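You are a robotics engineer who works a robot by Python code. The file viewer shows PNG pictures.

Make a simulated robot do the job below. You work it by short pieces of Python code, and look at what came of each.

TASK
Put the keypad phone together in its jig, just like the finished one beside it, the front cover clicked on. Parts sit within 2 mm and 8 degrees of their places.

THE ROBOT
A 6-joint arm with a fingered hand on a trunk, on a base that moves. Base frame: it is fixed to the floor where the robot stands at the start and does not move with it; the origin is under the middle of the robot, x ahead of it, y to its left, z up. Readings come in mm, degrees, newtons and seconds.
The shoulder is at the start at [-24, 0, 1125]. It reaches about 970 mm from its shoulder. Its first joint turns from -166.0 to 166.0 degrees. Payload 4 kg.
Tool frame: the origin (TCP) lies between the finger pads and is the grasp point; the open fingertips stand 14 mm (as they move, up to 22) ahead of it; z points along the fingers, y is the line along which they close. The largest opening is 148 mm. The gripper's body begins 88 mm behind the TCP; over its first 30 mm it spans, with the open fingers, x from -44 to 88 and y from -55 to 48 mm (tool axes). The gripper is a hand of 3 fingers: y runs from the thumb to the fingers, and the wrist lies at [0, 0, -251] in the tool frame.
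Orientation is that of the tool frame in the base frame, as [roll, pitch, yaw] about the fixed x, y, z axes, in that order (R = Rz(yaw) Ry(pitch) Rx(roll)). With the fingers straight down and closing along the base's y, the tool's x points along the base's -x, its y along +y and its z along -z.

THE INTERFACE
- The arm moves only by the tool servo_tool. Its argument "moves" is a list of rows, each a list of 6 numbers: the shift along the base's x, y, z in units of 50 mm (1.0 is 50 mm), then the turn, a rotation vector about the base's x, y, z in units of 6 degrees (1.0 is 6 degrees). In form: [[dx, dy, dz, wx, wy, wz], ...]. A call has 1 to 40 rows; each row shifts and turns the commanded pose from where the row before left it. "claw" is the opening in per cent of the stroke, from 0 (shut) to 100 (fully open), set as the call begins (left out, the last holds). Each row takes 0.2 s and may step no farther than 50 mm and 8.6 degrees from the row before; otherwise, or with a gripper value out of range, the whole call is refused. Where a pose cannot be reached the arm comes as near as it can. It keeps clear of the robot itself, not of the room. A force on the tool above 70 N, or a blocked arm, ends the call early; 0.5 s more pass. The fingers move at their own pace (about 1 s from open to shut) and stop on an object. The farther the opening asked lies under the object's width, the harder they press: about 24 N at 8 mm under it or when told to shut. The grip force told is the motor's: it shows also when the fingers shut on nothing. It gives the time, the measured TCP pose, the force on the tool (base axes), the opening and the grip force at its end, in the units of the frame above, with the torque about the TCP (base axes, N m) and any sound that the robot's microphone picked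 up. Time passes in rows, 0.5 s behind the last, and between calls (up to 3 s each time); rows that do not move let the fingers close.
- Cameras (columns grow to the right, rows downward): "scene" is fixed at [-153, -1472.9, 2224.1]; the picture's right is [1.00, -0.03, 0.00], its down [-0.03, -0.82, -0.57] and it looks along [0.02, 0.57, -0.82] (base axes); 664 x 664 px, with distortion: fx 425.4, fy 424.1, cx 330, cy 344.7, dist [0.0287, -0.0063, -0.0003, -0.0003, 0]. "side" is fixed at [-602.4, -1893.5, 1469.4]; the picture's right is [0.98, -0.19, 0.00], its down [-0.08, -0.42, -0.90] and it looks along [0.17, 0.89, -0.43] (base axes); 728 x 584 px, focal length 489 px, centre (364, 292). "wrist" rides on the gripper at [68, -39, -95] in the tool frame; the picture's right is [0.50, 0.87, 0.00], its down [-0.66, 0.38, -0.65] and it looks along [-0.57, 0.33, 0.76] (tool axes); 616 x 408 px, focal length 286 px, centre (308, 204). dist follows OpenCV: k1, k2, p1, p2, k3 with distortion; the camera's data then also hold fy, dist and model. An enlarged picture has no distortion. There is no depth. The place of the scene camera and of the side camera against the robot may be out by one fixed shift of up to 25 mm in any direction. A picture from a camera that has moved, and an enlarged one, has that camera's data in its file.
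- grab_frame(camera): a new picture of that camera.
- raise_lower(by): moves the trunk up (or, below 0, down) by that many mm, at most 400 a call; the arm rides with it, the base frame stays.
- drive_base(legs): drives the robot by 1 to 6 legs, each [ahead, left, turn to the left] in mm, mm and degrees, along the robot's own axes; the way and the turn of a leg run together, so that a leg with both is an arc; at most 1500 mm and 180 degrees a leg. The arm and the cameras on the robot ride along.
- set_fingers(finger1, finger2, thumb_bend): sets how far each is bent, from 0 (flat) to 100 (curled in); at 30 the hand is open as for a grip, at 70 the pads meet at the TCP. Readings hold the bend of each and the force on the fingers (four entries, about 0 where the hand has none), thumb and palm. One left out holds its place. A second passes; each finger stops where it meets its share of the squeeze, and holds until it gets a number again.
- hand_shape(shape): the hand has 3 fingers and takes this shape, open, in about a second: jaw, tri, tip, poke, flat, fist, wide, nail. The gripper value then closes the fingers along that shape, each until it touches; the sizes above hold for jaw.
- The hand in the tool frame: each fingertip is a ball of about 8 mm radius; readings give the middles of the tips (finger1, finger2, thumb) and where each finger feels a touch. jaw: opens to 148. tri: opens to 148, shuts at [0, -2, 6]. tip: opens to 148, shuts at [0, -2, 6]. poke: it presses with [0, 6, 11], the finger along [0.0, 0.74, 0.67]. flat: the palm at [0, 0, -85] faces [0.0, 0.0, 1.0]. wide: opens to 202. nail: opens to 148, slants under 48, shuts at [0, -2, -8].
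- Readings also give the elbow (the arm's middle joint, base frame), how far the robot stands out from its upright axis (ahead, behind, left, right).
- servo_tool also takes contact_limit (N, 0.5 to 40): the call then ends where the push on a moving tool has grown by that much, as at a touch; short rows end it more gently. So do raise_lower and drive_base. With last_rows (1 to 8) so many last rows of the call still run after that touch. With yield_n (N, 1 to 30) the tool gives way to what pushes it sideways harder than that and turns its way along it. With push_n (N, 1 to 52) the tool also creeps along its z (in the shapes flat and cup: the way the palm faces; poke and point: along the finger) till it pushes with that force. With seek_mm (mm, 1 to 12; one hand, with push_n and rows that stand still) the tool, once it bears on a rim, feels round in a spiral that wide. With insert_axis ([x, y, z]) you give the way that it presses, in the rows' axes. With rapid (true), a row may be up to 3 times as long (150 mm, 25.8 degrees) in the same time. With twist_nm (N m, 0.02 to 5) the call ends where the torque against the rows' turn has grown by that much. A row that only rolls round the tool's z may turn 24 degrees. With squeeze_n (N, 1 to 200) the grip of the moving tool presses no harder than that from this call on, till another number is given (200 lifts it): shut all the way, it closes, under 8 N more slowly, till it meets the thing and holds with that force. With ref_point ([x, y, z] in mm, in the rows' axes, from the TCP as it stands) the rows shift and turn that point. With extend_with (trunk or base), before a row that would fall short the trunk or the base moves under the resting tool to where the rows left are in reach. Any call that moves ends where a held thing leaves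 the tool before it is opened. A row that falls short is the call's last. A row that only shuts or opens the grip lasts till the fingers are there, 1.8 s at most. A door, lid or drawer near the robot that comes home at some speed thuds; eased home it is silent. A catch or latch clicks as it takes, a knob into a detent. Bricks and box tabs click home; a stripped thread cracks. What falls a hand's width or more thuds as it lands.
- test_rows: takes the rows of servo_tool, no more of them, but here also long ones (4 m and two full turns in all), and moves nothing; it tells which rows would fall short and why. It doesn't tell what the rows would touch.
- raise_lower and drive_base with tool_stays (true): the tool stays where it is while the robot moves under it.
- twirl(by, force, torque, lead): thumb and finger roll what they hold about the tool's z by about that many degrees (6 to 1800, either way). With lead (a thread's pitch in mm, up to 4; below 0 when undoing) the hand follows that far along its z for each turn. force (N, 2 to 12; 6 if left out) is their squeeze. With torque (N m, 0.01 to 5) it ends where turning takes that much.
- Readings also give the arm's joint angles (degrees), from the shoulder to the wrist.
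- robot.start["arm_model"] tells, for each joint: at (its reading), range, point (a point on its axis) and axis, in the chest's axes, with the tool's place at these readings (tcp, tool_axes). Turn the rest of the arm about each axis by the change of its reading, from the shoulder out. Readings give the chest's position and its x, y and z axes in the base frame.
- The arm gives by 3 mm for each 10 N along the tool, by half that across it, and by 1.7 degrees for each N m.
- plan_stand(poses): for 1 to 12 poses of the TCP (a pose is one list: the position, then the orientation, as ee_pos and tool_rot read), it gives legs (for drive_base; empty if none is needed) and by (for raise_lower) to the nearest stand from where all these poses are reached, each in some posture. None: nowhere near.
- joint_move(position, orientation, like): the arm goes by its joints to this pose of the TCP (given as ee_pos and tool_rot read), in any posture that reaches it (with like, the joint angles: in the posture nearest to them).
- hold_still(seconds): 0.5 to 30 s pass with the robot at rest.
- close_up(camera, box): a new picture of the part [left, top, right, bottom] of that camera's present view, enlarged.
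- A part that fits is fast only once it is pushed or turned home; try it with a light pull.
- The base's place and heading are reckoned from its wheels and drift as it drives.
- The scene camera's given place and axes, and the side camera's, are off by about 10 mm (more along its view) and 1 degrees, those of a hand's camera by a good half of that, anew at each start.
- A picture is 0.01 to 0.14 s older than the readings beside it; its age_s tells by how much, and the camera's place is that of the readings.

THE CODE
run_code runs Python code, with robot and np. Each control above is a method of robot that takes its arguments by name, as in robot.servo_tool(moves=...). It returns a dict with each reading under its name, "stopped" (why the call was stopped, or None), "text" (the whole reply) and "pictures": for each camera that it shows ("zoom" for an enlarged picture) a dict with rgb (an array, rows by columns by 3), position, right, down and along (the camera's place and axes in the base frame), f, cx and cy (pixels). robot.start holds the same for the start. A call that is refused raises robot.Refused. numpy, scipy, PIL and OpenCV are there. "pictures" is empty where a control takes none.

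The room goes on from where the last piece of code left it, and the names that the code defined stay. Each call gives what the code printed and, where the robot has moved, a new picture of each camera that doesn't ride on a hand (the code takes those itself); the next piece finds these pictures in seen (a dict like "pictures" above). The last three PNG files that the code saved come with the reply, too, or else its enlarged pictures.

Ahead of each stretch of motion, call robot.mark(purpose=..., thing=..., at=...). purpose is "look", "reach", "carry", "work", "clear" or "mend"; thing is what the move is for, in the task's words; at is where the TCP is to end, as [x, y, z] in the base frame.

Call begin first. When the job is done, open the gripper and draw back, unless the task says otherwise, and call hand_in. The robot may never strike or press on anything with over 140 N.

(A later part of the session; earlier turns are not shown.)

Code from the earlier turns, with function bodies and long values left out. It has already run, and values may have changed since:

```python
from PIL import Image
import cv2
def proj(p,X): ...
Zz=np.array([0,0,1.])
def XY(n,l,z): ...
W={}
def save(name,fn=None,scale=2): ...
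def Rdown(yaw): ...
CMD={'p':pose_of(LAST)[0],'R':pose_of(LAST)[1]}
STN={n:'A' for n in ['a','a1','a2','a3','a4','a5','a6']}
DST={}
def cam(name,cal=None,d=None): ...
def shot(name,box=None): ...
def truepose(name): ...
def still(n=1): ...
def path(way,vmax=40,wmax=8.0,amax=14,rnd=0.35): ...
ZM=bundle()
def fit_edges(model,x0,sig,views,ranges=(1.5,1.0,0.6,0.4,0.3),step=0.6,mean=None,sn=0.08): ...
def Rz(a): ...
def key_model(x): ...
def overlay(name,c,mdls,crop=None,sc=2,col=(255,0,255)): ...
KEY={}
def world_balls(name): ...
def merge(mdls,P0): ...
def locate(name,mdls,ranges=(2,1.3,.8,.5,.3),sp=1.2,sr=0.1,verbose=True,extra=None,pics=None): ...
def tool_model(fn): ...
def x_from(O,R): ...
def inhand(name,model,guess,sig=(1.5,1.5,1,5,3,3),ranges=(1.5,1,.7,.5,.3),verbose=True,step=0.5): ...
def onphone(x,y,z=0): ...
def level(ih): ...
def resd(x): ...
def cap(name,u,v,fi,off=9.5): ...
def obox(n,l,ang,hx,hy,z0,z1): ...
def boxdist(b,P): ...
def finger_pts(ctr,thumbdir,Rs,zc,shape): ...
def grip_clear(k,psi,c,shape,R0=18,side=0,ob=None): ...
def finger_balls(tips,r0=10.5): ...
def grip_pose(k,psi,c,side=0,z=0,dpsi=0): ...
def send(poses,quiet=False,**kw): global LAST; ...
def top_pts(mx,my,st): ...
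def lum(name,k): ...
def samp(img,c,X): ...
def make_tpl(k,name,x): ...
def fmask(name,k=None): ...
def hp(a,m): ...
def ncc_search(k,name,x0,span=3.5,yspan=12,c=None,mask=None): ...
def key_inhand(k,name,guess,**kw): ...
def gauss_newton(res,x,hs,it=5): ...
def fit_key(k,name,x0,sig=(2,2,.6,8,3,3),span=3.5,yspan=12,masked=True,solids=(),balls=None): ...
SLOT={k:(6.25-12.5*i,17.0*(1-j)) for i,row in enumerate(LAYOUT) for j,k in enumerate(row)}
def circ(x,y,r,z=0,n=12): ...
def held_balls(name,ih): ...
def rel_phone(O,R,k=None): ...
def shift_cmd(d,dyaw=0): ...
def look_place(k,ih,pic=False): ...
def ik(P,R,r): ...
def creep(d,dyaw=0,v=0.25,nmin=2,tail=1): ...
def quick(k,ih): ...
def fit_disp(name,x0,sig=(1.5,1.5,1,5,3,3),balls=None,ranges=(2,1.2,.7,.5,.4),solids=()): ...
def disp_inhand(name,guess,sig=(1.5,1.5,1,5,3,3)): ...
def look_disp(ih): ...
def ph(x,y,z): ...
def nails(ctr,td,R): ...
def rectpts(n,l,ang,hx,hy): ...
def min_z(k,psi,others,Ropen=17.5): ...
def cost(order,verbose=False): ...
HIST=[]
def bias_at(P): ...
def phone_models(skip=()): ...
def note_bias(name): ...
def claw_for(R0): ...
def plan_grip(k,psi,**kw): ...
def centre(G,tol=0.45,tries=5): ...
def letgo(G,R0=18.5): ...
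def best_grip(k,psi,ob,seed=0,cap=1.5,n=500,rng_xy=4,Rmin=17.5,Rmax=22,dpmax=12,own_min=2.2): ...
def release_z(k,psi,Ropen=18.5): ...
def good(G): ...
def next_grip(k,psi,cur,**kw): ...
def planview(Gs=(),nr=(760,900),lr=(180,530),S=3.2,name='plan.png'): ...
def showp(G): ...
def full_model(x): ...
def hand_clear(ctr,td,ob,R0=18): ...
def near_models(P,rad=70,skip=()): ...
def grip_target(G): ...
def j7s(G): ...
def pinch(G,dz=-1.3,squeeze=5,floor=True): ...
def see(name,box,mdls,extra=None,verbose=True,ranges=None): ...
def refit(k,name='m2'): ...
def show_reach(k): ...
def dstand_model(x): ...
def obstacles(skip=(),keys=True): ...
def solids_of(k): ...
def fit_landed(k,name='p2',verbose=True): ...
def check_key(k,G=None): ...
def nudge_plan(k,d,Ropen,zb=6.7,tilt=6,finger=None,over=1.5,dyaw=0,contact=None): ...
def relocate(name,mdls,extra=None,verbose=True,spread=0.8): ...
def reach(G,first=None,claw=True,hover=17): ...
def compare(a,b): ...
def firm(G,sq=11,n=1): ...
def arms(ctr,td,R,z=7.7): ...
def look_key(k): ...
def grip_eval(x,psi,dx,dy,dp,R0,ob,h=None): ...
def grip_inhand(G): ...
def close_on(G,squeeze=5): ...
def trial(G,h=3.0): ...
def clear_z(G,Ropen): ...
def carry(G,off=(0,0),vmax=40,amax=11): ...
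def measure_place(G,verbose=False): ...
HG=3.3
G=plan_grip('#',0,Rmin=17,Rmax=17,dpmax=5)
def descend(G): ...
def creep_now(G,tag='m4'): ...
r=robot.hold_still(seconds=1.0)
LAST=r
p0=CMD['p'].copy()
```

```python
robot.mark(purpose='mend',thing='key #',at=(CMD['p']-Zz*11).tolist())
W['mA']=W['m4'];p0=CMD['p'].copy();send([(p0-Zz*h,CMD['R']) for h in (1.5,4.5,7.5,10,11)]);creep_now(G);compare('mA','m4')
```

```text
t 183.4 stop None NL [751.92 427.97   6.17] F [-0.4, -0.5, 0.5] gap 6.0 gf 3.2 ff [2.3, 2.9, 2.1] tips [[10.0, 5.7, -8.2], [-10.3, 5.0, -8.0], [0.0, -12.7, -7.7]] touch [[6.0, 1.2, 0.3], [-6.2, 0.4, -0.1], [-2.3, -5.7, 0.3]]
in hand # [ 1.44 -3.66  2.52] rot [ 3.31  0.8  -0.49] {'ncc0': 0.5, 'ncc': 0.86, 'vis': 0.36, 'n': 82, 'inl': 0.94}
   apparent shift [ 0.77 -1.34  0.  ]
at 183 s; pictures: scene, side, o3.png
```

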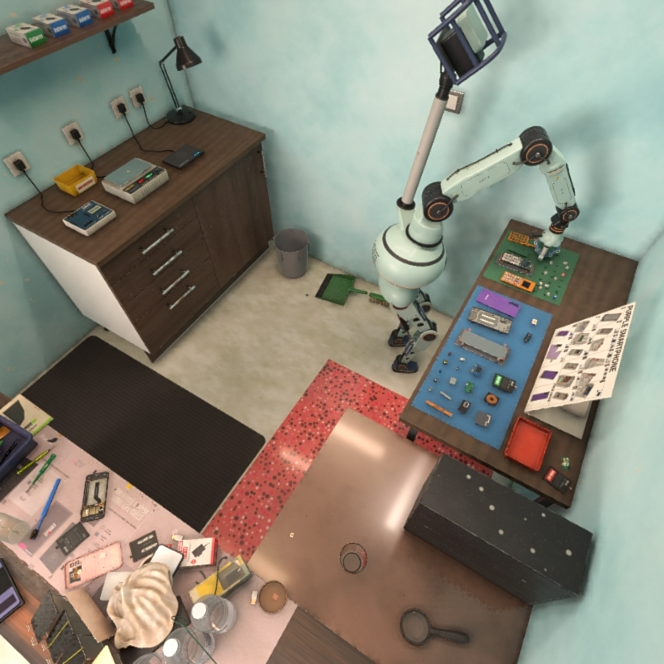

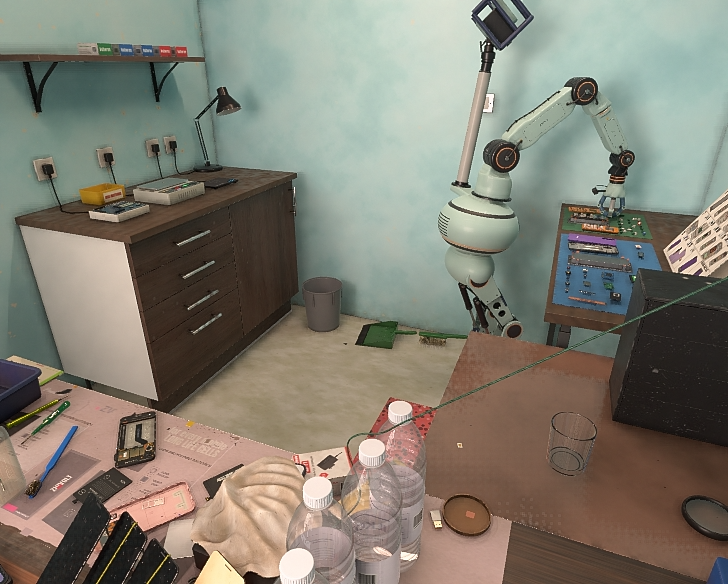

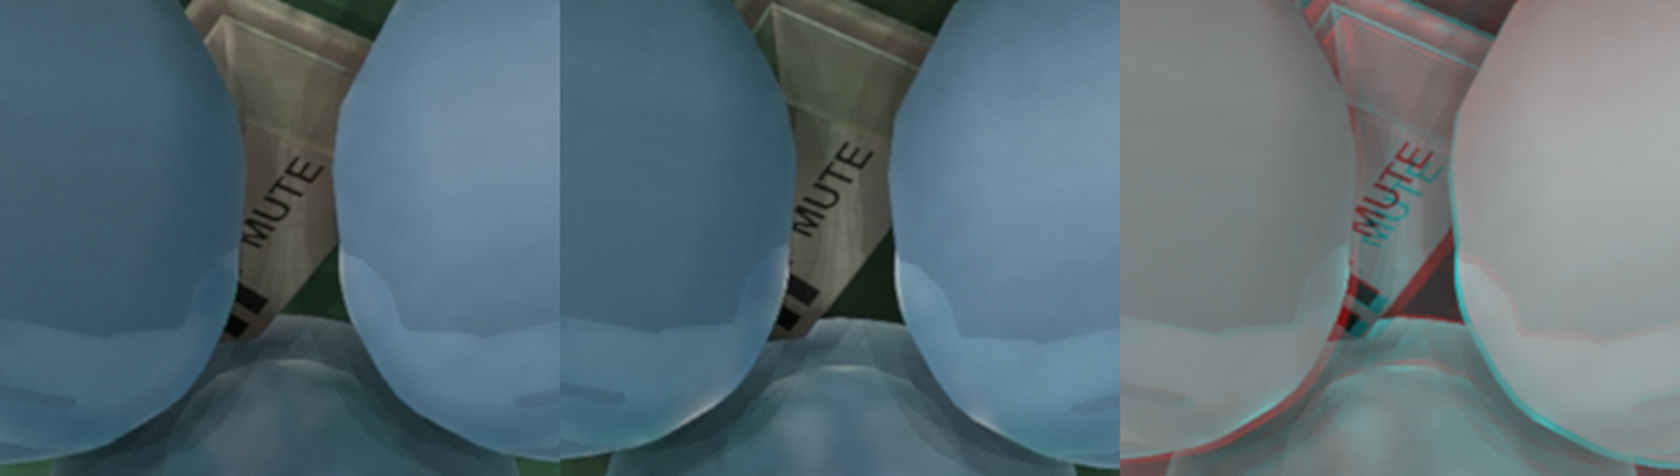

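```python
W['mA']=W['m4'];send(still(2),claw=0,squeeze_n=10);print(LAST['bend']);creep_now(G);compare('mA','m4')
```

```text
t 184.1 stop None NL [751.83 427.91   6.27] F [-0.03, -0.01, 0.03] gap 5.6 gf 6.8 ff [5.6, 5.8, 5.3] tips [[10.0, 5.7, -8.2], [-8.9, 5.6, -8.6], [-0.1, -11.5, -7.7]] touch [[6.1, 0.8, -1.1], [-5.7, 1.0, -1.6], [0.3, -5.7, -0.5]]
[73.0, 73.0, 62.0]
in hand # [ 1.75 -3.33  2.52] rot [-2.79  0.05 -0.51] {'ncc0': 0.48, 'ncc': 0.82, 'vis': 0.34, 'n': 87, 'inl': 0.78}
   apparent shift [ 1.08 -1.01 -0.  ]
at 184 s; pictures: scene, side, o3.png
```

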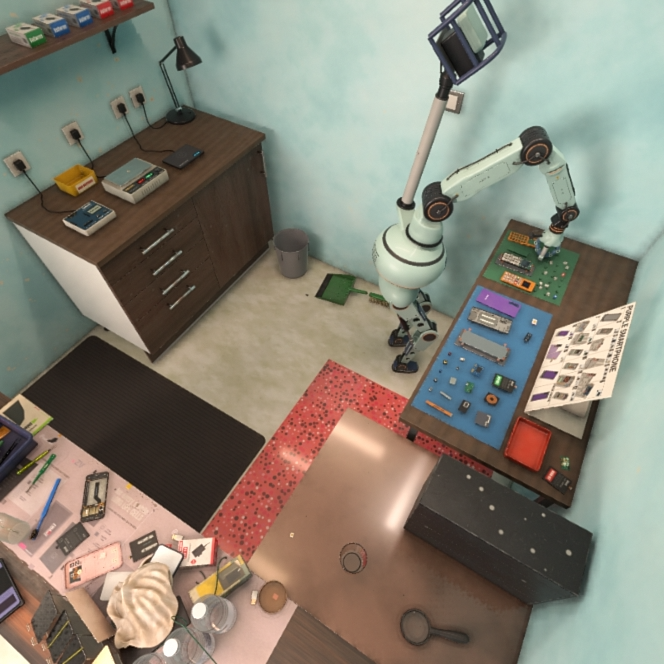

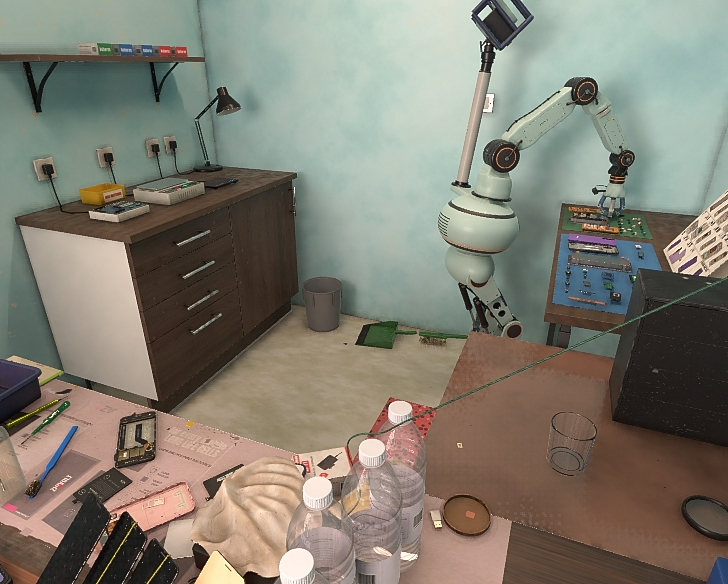

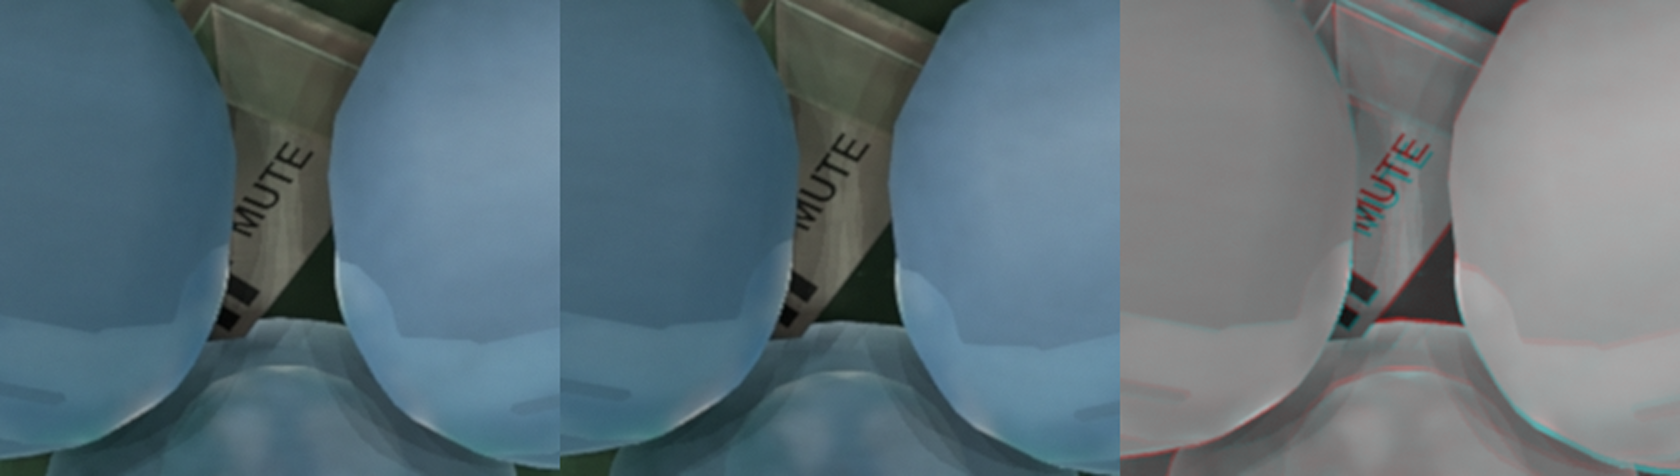

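```python
robot.mark(purpose='mend',thing='key #',at=(CMD['p']+Zz*36).tolist())
p0=CMD['p'].copy();send([(p0-Zz*1.3,CMD['R']),(p0-Zz*2.0,CMD['R'])],quiet=True)
p0=CMD['p'].copy();send([(p0,CMD['R'])]+path([(p0+Zz*38,CMD['R'])],vmax=30,amax=14),claw=claw_for(18))
r=robot.hand_shape(shape='tip');LAST=r;print(r['text'][:700])
shot('m1',[160,45,460,244]);relocate('m1',near_models(CMD['p'],rad=100,skip=('#',)))
Image.fromarray(overlay('m1',cam('m1'),near_models(CMD['p'],rad=100),sc=1.6)).save('o1.png')
```

```text
t 186.5 stop None NL [749.37 426.2   44.07] F [-1.1, -0.3, -0.5] gap 19.6 gf 0.1 ff [0.1, 0.0, 0.0] tips [[15.6, 9.1, -8.2], [-16.1, 9.5, -8.3], [0.0, -18.5, -8.1]] touch None
t: 187.4
ee_pos: [859.9, -52.9, 895.7]
tool_rot: [-179.9, 0.2, 143.7]
contact_force: [-0.5, 0.9, 0.9]
moment: [-0.01, -0.01, 0.03]
finger_gap: 138.3
gripper_force: 0.1
shape: tip
bend: [31.0, 31.0, 33.0]
finger forces: [0.0, 0.1, 0.0, 0.0, 0.1, 0.0]
fingertips: [[69.5, 40.6, 5.8], [-69.1, 39.5, 6.6], [-0.3, -78.6, 7.1]]
joint angles: [5.4, 32.6, 0.0, 100.3, 0.7, 39.5, -59.9]
elbow: [611.1, -24.1, 1386.9]
trunk travel left (down, up): [-275.0, 42.0]
robot x, y, heading: [371.2, -3.5, 0.0]
stands out: [583.0, 278.0, 357.0, 260.0]
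chest position: [312.7, -2.1, 1129.4]
chest axes: [[0.9912, -0.0038, -0.1322], [0.0038, 1.0, 0.0], [0.1322, -0.0005, 0.9912]]
loc m1 n 362 inl 0.56 d [-0.95 -0.39  0.92 -0.02  0.16  0.08] | true-cmd [-1.23 -1.09  0.23]
at 188 s; pictures: scene, side, o1.png
```

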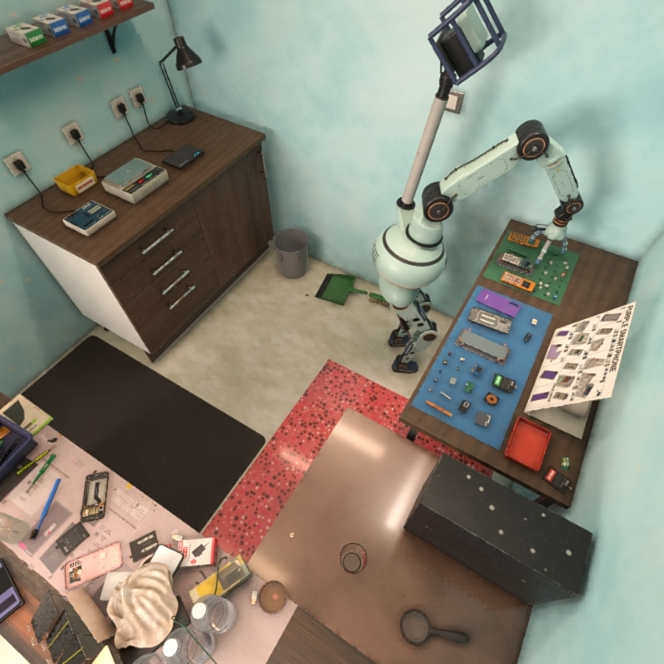

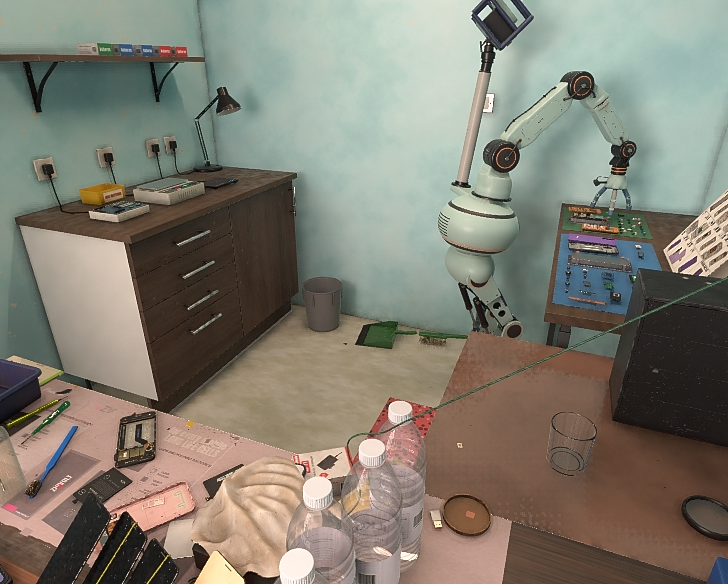

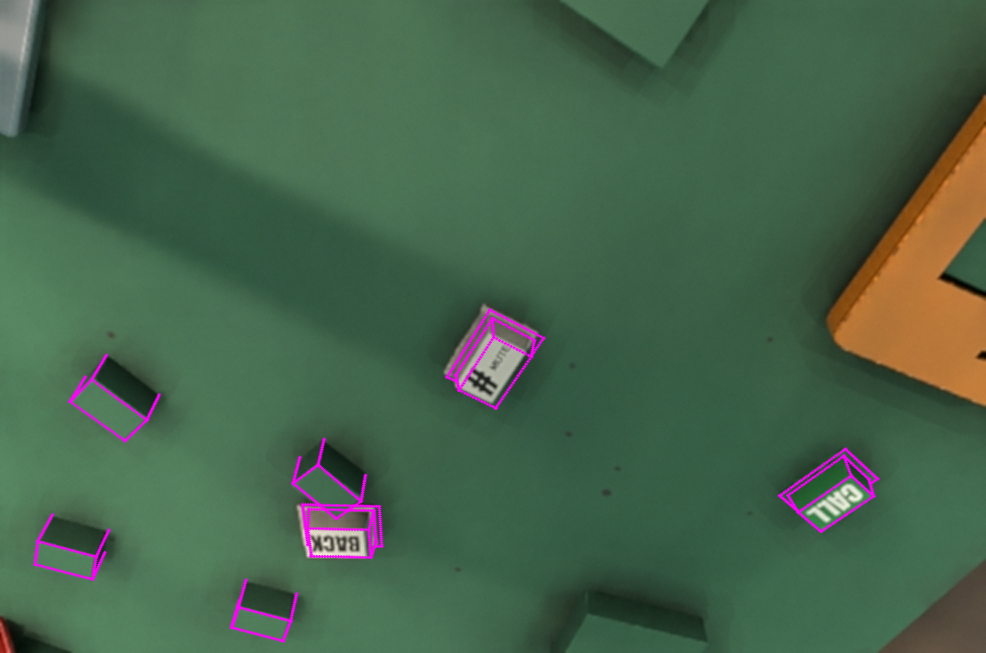

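```python
TZ=13.6;HG=0.0
def grip_target(G):
    k=G['k'];ev=grip_eval(KEY[k],G['psi'],*G['p'],{});return XY(*ev[4],KEY[k][2]+TZ),Rdown(ev[5]+G.get('roll',0)-33+270)
def grip_inhand(G):
    psi=G['psi'];c=-2.3 if psi%180==0 else -0.2;Rb=Rdown(psi+G.get('roll',0)+270).T
    return Rb@(-c*np.array([np.cos(np.radians(psi)),np.sin(np.radians(psi)),0]))+[0.1,0,TZ],Rb
def tool_px(t):
    c=cam('m1');P,R=truepose('m1');return proj(dict(c,f=286.2,cx=308,cy=204),P+R@np.array(t,float))[0]
u=tool_px([0,-1,TZ-3]);HB=[u[0]-50,u[1]-33,u[0]+50,u[1]+33];print(HB)
c=cam('m1');uv=proj(dict(c,f=286.2,cx=308,cy=204),XY(*KEY['#'][:3])+Zz*3)[0]
shot('m2',[uv[0]-52,uv[1]-34.5,uv[0]+52,uv[1]+34.5]);STN['m2']='m1'
x,info=fit_key('#','m2',KEY['#'],sig=(4,4,.02,15,.02,.02),span=4.5,yspan=24);KEY['#']=x;print(x,info)
K0=KEY['BACK'].copy();refit('BACK','m1')
G=dict(k='#',psi=0,p=np.array([0,0,0,18.]))
Pg,Rg=grip_target(G);b=truepose('m1')[0]-CMD['p'];note_bias('m1')
robot.mark(purpose='reach',thing='key #',at=Pg.tolist())
p0=CMD['p'].copy();Pc=Pg-b+Zz*10
r=send([(p0+(Pc-p0)*s,Rg) for s in (0.1,0.3,0.6,0.85,1)],claw=claw_for(18))
look_key('#')
```

```text
[np.float64(261.4546000262586), np.float64(153.04614089338835), np.float64(361.4546000262586), np.float64(219.04614089338835)]
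[750.79 424.15 851.31 267.15  -0.    -0.01] {'ncc0': 0.8, 'ncc': 0.98, 'vis': 1.0, 'n': 325, 'inl': 0.98}
key BACK moved [ 0.57 -0.78 -0.    1.09  0.   -0.  ] 0.8 250
t 189.0 stop None NL [752.64 427.6   22.87] F [-0.1, 0.4, 0.5] gap 70.0 gf 0.0 ff [0.0, 0.0, 0.0] tips [[34.0, 19.4, 6.5], [-32.0, 19.7, 6.0], [-0.1, -48.9, 6.9]] touch None
loc m1 n 220 inl 0.54 d [-0.81  1.53  0.62 -0.03  0.07 -0.03] | true-cmd [ 0.22 -1.38  0.43]
# [-0.02  0.07  0.   -0.09 -0.   -0.01] {'ncc0': 0.79, 'ncc': 0.98, 'vis': 1.0, 'n': 295, 'inl': 0.93}
key # moved [-0.04  0.   -0.    0.11 -0.   -0.  ] 1.0 260
at 190 s; pictures: scene, side, o1.png
```

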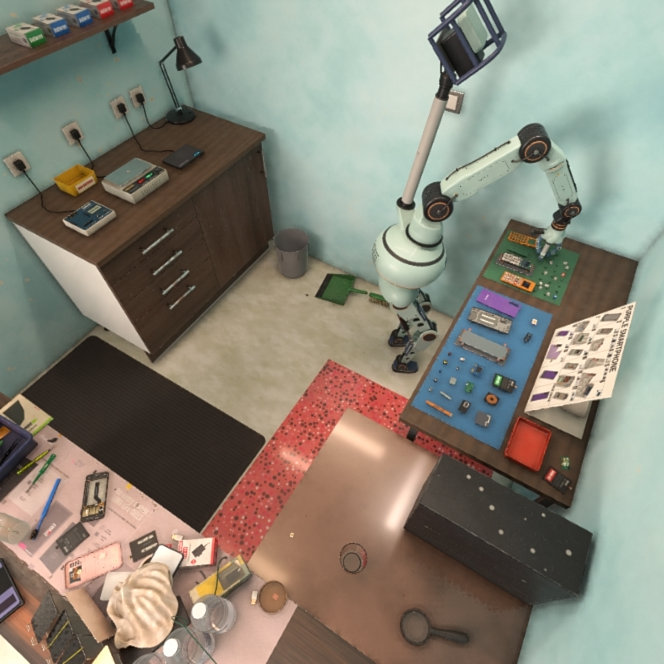

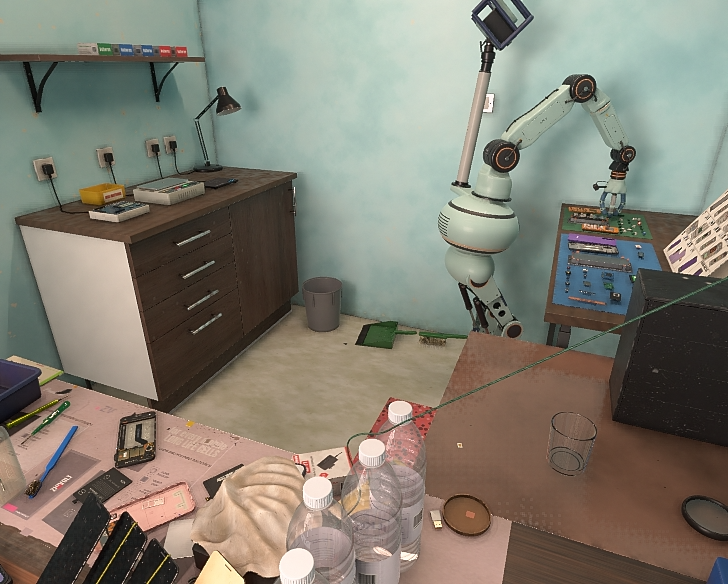

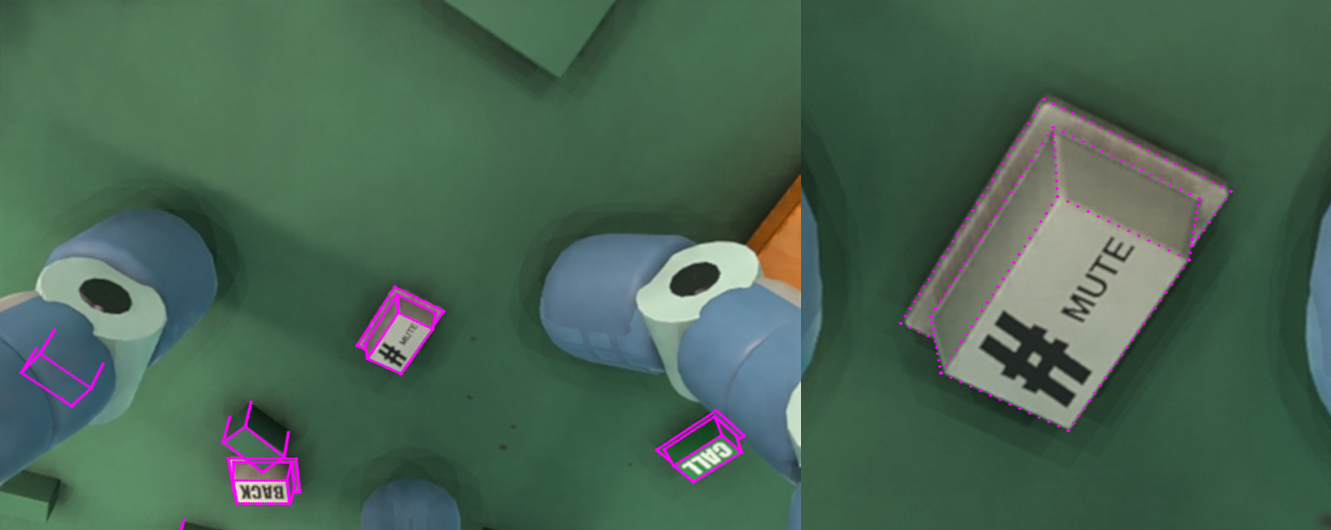

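```python
r=send(still(1),claw=claw_for(18))
def close_on(G,squeeze=5):
    k=G['k'];r=send(still(3),claw=0,squeeze_n=squeeze)
    shot('m3',HB);DST['m3']=np.zeros(6)
    ih,x,info=key_inhand(k,'m3',grip_inhand(G),sig=(2,2,.4,10,2,2),yspan=24)
    Image.fromarray(overlay('m3',cam('m3'),[key_model(x)],sc=1.3)).save('o2.png')
    G['ih']=G['ih0']=ih;G['info']=info;G['zk']=ih[0][2];return info
def creep_now(G):
    if 'm4' in W: W['mA']=W['m4']
    shot('m4',HB);DST['m4']=np.zeros(6);t0,R0=G['ih0']
    ih,x,info=key_inhand(G['k'],'m4',(t0,R0),sig=(2,2,.01,10,3,3),yspan=12);G['ih']=ih;G['info']=info
    print('   apparent shift',(ih[0]-t0).round(2));compare('m3','m4')
def compare(a,b):
    a,b=W[a]['rgb'],W[b]['rgb'];g=lambda im:(255*(im.mean(2)/255)**.7)
    d=np.stack([g(a),g(b),g(b)],-1).astype(np.uint8);cr=(slice(50,330),slice(170,450))
    Image.fromarray(cv2.resize(np.hstack([a[cr],b[cr],d[cr]]),None,fx=1.8,fy=1.8,interpolation=cv2.INTER_CUBIC)).save('o3.png')
if r['finger_gap']<23:
    Pg,Rg=grip_target(G);Pt,Rt=truepose('m1');Pc=Pg-(Pt-CMD['p'])-Zz*0.3
    r=send([(Pc+Zz*h,Rg) for h in (6,2.5,0.6,0)])
    shot('m6',[160,45,460,244]);save('m6',scale=1.3)
```

```text
t 190.3 stop None NL [752.55 427.54  22.87] F [-0.16, -0.04, -0.22] gap 19.4 gf 0.0 ff [0.1, 0.1, 0.0] tips [[9.5, 3.7, 2.9], [-9.3, 4.3, 3.6], [-0.3, -14.1, 3.6]] touch None
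t 191.4 stop None NL [750.38 426.49  15.77] F [-1.0, 0.2, 7.9] gap 20.2 gf 0.0 ff [1.5, 2.2, 4.1] tips [[15.2, 9.2, 5.9], [-15.3, 8.7, 7.0], [0.2, -18.1, 5.6]] touch [[12.9, 8.6, 15.0], [-13.0, 9.4, 15.2], [1.6, -19.1, 14.6]]
at 191 s; pictures: scene, side, m6.png
```

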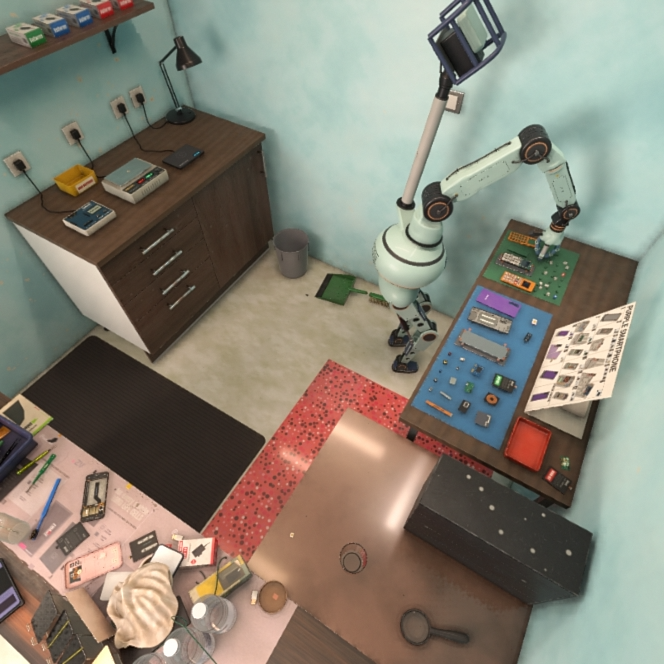

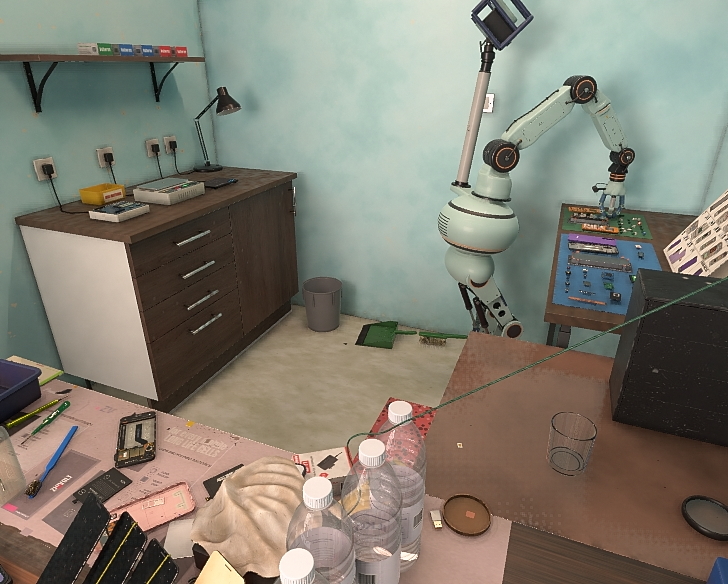

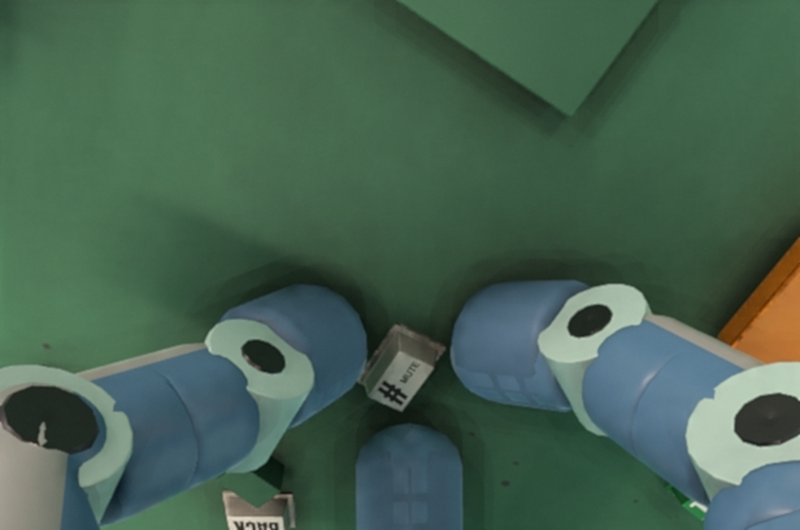

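```python
TZ=15.0
r=send([(CMD['p']+Zz*1.6,CMD['R'])])
close_on(G,5)
robot.mark(purpose='carry',thing='key # into its pocket',at=onphone(*SLOT['#'],21)[0].tolist())
if min(LAST['finger forces'][i] for i in (0,1,4))>1.5:
    p0=CMD['p'].copy();send([(p0+Zz*h,CMD['R']) for h in (1,2.5,4,5)]);creep_now(G)
```

```text
t 191.8 stop None NL [750.52 426.82  15.87] F [-1.2, -1.2, 3.6] gap 20.3 gf 0.0 ff [1.5, 0.3, 1.7] tips [[15.2, 9.2, 5.9], [-15.3, 8.7, 7.0], [0.2, -18.1, 5.6]] touch [[12.7, 8.8, 15.6], None, [0.9, -18.4, 15.7]]
t 192.9 stop None NL [750.35 427.07  16.07] F [-0.72, -0.4, 3.93] gap 6.4 gf 5.1 ff [3.8, 3.4, 4.4] tips [[9.0, 5.8, 5.9], [-9.2, 5.4, 3.9], [0.0, -9.5, 5.6]] touch [[5.7, 2.2, 8.6], [-5.9, 1.1, 9.3], [-0.1, -5.3, 9.4]]
in hand # [ 0.25 -1.86 14.82] rot [ 0.67 -0.32  2.93] {'ncc0': 0.53, 'ncc': 0.93, 'vis': 0.3, 'n': 65, 'inl': 0.95}
t 194.6 stop stopped in row 4: the held thing left the tool; the commanded pose is now the measured one NL [750.96 426.87  19.57] F [-0.7, -0.4, 0.9] gap 1.4 gf 5.3 ff [0.0, 0.1, 0.1] tips [[5.3, 4.1, 5.1], [-7.4, 3.7, 5.1], [0.0, -6.3, 4.7]] touch None
in hand # [-0.05 -6.79 14.84] rot [-0.47  0.73 -5.58] {'ncc0': 0.2, 'ncc': 0.13, 'vis': 0.16, 'n': 18, 'inl': 0.23}
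   apparent shift [-0.31 -4.93  0.02]
at 195 s; pictures: scene, side, o2.png, o3.png
```

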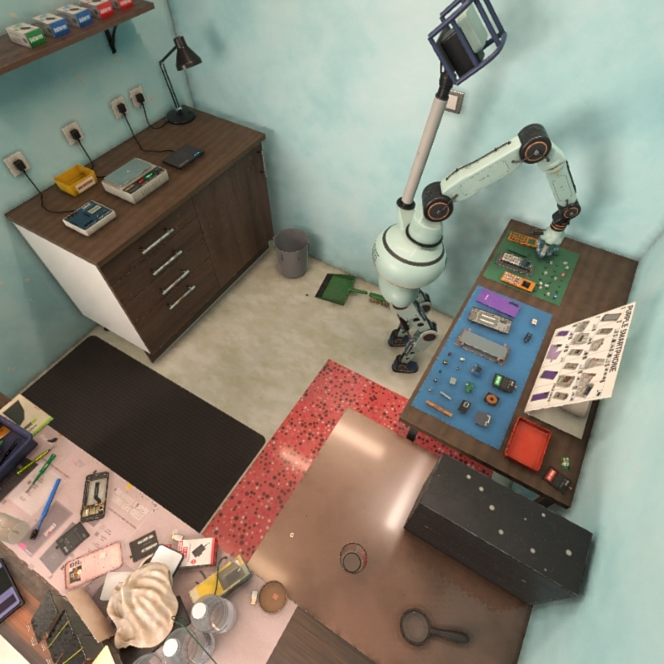

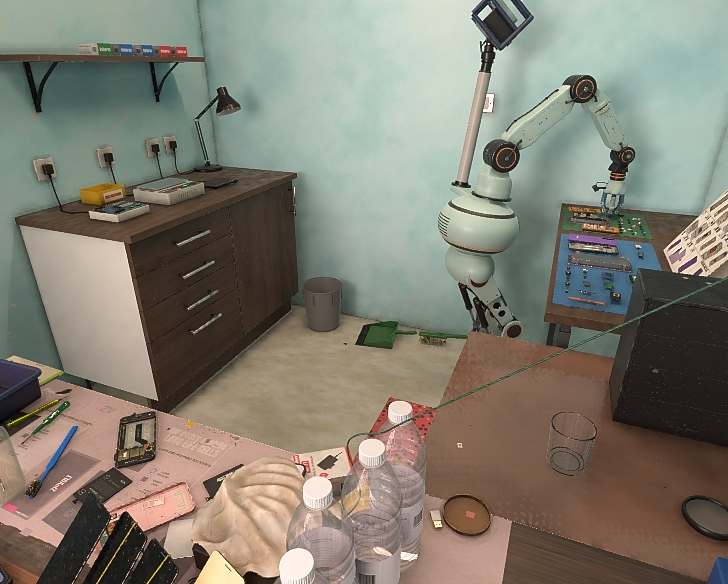

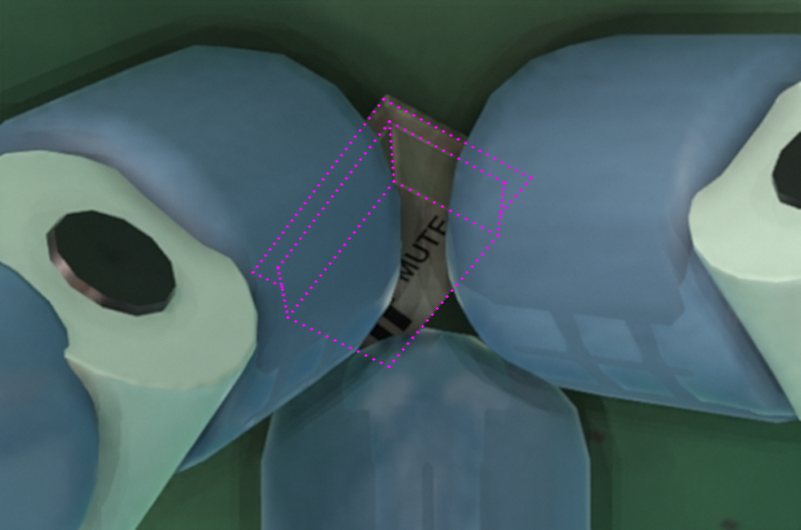

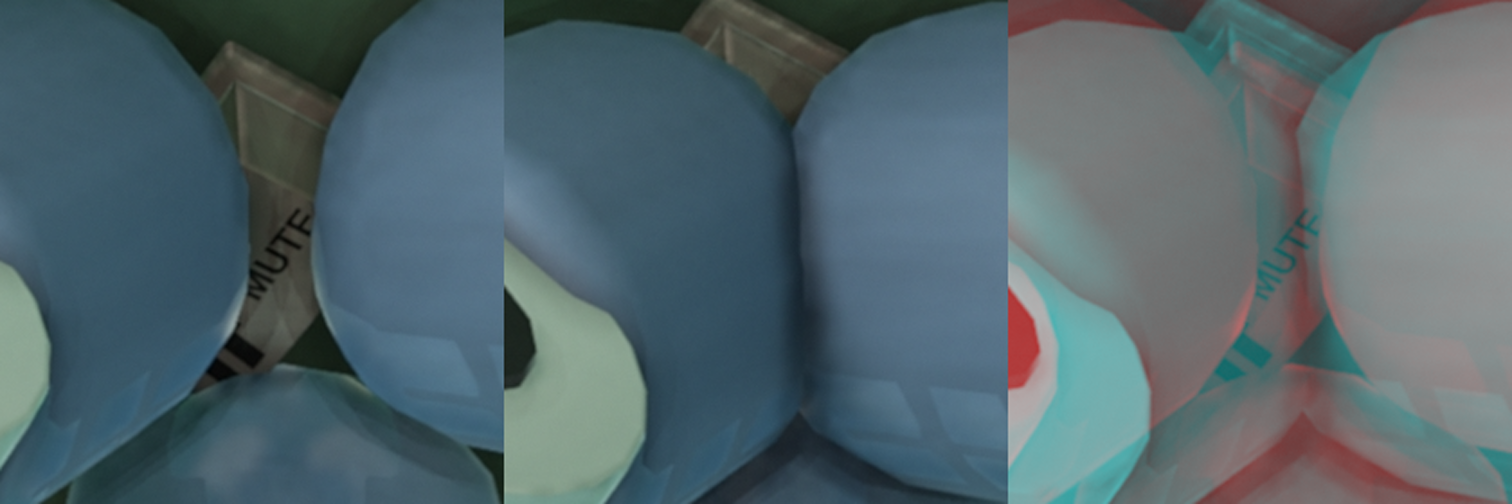

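```python
robot.mark(purpose='mend',thing='key #',at=(CMD['p']+Zz*18).tolist())
p0=CMD['p'].copy();send(path([(p0+Zz*18,CMD['R'])],vmax=30,amax=14),claw=claw_for(18),squeeze_n=200,quiet=True)
r=robot.hand_shape(shape='nail');LAST=r
TZ=0.0;HG=0.0;HB=[255,150,365,223]
def grip_eval(x,psi,dx,dy,dp,R0,ob):
    c=-2.6 if psi%180==0 else -0.5;td=x[3]+psi+dp;u=np.array([np.cos(np.radians(td)),np.sin(np.radians(td))])
    kc=x[:2]+Rz(x[3])[:2,:2]@[dx,dy];ctr=kc+u*c;z=x[2]-ZM;zz=np.array([0,0,z])
    A0,A1,N0=arms(ctr,td,R0)+zz,arms(ctr,td,12.7)+zz,nails(ctr,td,R0)+zz
    own=min(boxdist(obox(x[0],x[1],x[3],5.27,7.52,z,z+1),N0).min(),boxdist(obox(x[0],x[1],x[3],3.7,5.95,z,z+6.2),A0).min()-6.8)
    K1=rectpts(*kc,x[3]+dp,5.27,7.52)+zz;N1=nails(ctr,td,12.7)+zz
    rad=np.tile(np.r_[np.linspace(6.8,8,8),8,8],3);pre=fin=9;who=None
    for n,b in ob.items():
        if np.hypot(*(b[0]-ctr))>50+b[2].max(): continue
        p=min((boxdist(b,A0)-rad).min(),boxdist(b,N0).min()-.3);f=min((boxdist(b,A1)-rad).min(),boxdist(b,N1).min()-.3)
        if z<4 and n[:2]=='st' and boxdist(b,K1).min()<0.05: f=-5
        if min(p+.5,f)<min(pre+.5,fin): who=n
        pre=min(pre,p);fin=min(fin,f)
    return own,pre,fin,who,ctr,td
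def grip_inhand(G):
    psi=G['psi'];c=-2.6 if psi%180==0 else -0.5;Rb=Rdown(psi+G.get('roll',0)+270).T
    return Rb@(-c*np.array([np.cos(np.radians(psi)),np.sin(np.radians(psi)),0]))+[0.2,0,0.0],Rb
def compare(a,b):
    a,b=W[a]['rgb'],W[b]['rgb'];g=lambda im:(255*(im.mean(2)/255)**.7)
    d=np.stack([g(a),g(b),g(b)],-1).astype(np.uint8);cr=(slice(170,408),slice(190,470))
    Image.fromarray(cv2.resize(np.hstack([a[cr],b[cr],d[cr]]),None,fx=2,fy=2,interpolation=cv2.INTER_CUBIC)).save('o3.png')
robot.mark(purpose='reach',thing='key #',at=XY(*KEY['#'][:3]).tolist())
p0=CMD['p'].copy();send([(p0-Zz*h,CMD['R']) for h in (0,0,0,2,6,12,17,19)],claw=claw_for(18))
HIST[:]=HIST[-2:]
look_key('#')
```

```text
t 201.0 stop None NL [750.26 426.3   18.17] F [0.7, -1.0, 0.3] gap 20.1 gf 0.0 ff [0.0, 0.1, 0.0] tips [[16.4, 9.3, -7.9], [-16.0, 8.6, -8.2], [0.0, -18.4, -8.3]] touch None
loc m1 n 115 inl 0.5 d [-0.18  1.64 -1.36 -0.05  0.03  0.01] | true-cmd [-0.68 -0.11 -0.67]
# [-0.01 -0.05 -0.01 -2.34 -0.   -0.  ] {'ncc0': 0.81, 'ncc': 1.0, 'vis': 1.0, 'n': 269, 'inl': 0.91}
key # moved [ 0.01 -0.01 -0.01 -0.   -0.   -0.  ] 1.0 226
at 201 s; pictures: scene, side, o1.png
```

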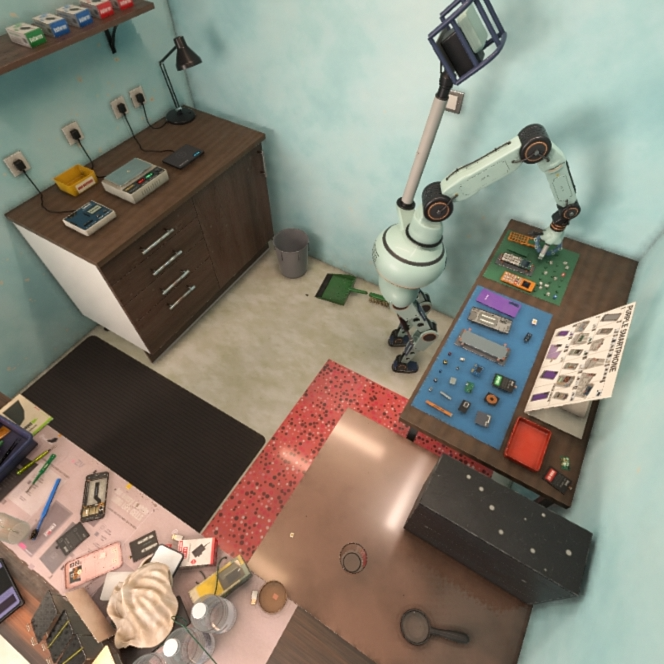

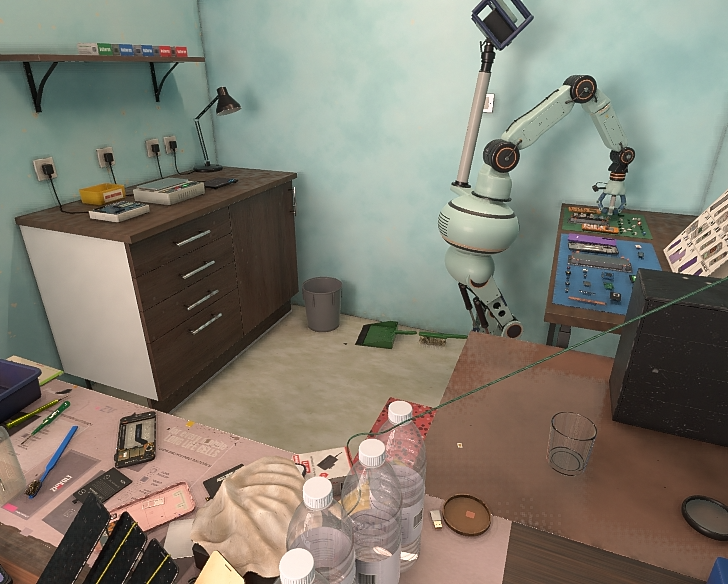

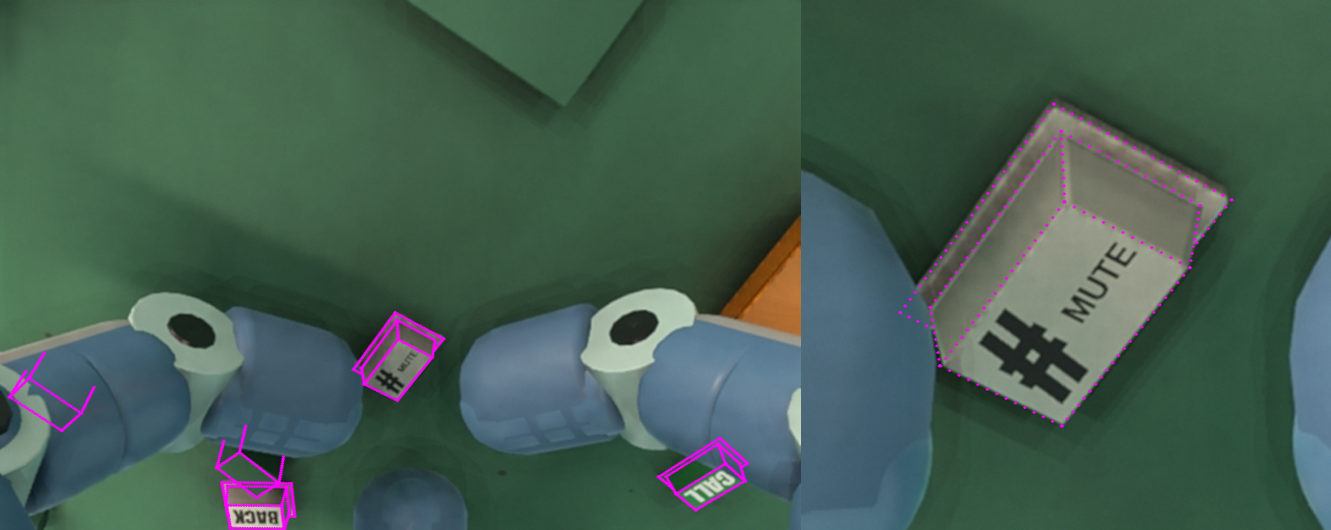

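```python
def pinch(G,dz=-1.2,squeeze=5,floor=True):
    k=G['k'];Pg,Rg=grip_target(G);Pt,Rt=truepose('m1')
    b=0.75*(Pt-CMD['p'])+0.25*bias_at(Pg);Pc=Pg-b+Zz*dz
    r=send([(Pc+Zz*h,Rg) for h in (12,6,2.2,0.5,0)])
    if floor:
        tch=r.get('touch') or [None]*3;on=sum(t is not None and t[2]>-3 for t in tch[:3]);ff=sum(r['finger forces'][i] for i in (0,1,4))
        if any(t is not None and t[2]<-4 for t in tch[:3]) and ff>4: print('a finger stands on something');return None
        if on<2 and ff<2.5: r=send([(Pc-Zz*1.0,Rg)])
    return close_on(G,squeeze)
def close_on(G,squeeze=5):
    k=G['k'];r=send(still(3),claw=0,squeeze_n=squeeze)
    shot('m3',HB);DST['m3']=np.zeros(6)
    ih,x,info=key_inhand(k,'m3',grip_inhand(G),sig=(2,2,.2,10,2,2),yspan=24)
    Image.fromarray(overlay('m3',cam('m3'),[key_model(x)],sc=1.3)).save('o2.png')
    G['ih']=G['ih0']=ih;G['info']=info;G.setdefault('zk',0.2);return info
G=dict(k='#',psi=0,p=np.array([0,0,0,18.]))
if pinch(G) and good(G):
    robot.mark(purpose='carry',thing='key # into its pocket',at=onphone(*SLOT['#'],6)[0].tolist())
    p0=CMD['p'].copy();send([(p0+Zz*h,CMD['R']) for h in (1.5,4.5,7.5,9)]);creep_now(G)
```

```text
t 202.2 stop None NL [752.43 426.99   0.47] F [0.6, 0.8, 1.2] gap 20.1 gf 0.1 ff [0.2, 0.9, 0.1] tips [[16.4, 9.3, -7.9], [-16.0, 8.6, -8.2], [0.0, -18.4, -8.3]] touch [None, [-14.4, 7.8, 0.0], None]
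t 202.6 stop None NL [752.52 427.05   0.17] F [0.2, 0.6, 4.4] gap 20.5 gf 0.1 ff [1.5, 2.2, 1.3] tips [[16.4, 9.3, -7.9], [-16.0, 8.6, -8.2], [0.0, -18.4, -8.3]] touch [[15.4, 8.1, 0.0], [-14.1, 8.5, -0.7], [-0.4, -18.4, -0.9]]
t 203.7 stop None NL [750.71 427.07  -0.73] F [0.17, 0.14, 4.18] gap 11.5 gf 5.1 ff [4.9, 5.0, 4.4] tips [[11.3, 6.1, -9.2], [-12.1, 6.6, -9.1], [0.2, -13.0, -8.4]] touch [[8.0, 3.3, -2.0], [-7.7, 3.1, -2.0], [-0.1, -8.7, -1.5]]
in hand # [-0.24 -2.27 -0.36] rot [0.62 0.04 0.09] {'ncc0': 0.74, 'ncc': 0.95, 'vis': 0.77, 'n': 106, 'inl': 0.98}
t 205.0 stop None NL [750.53 427.54   6.47] F [0.3, 0.0, -0.4] gap 11.1 gf 4.7 ff [3.1, 3.2, 2.8] tips [[10.8, 5.3, -8.2], [-10.4, 6.0, -7.0], [0.2, -13.0, -8.4]] touch [[7.1, 3.1, -0.6], [-7.1, 3.0, -1.2], [0.2, -7.6, -1.6]]
in hand # [ 0.05 -2.43 -0.36] rot [ 1.43  0.43 -0.06] {'ncc0': 0.75, 'ncc': 0.96, 'vis': 0.78, 'n': 110, 'inl': 0.95}
   apparent shift [ 0.29 -0.16 -0.  ]
at 205 s; pictures: scene, side, o2.png, o3.png
```

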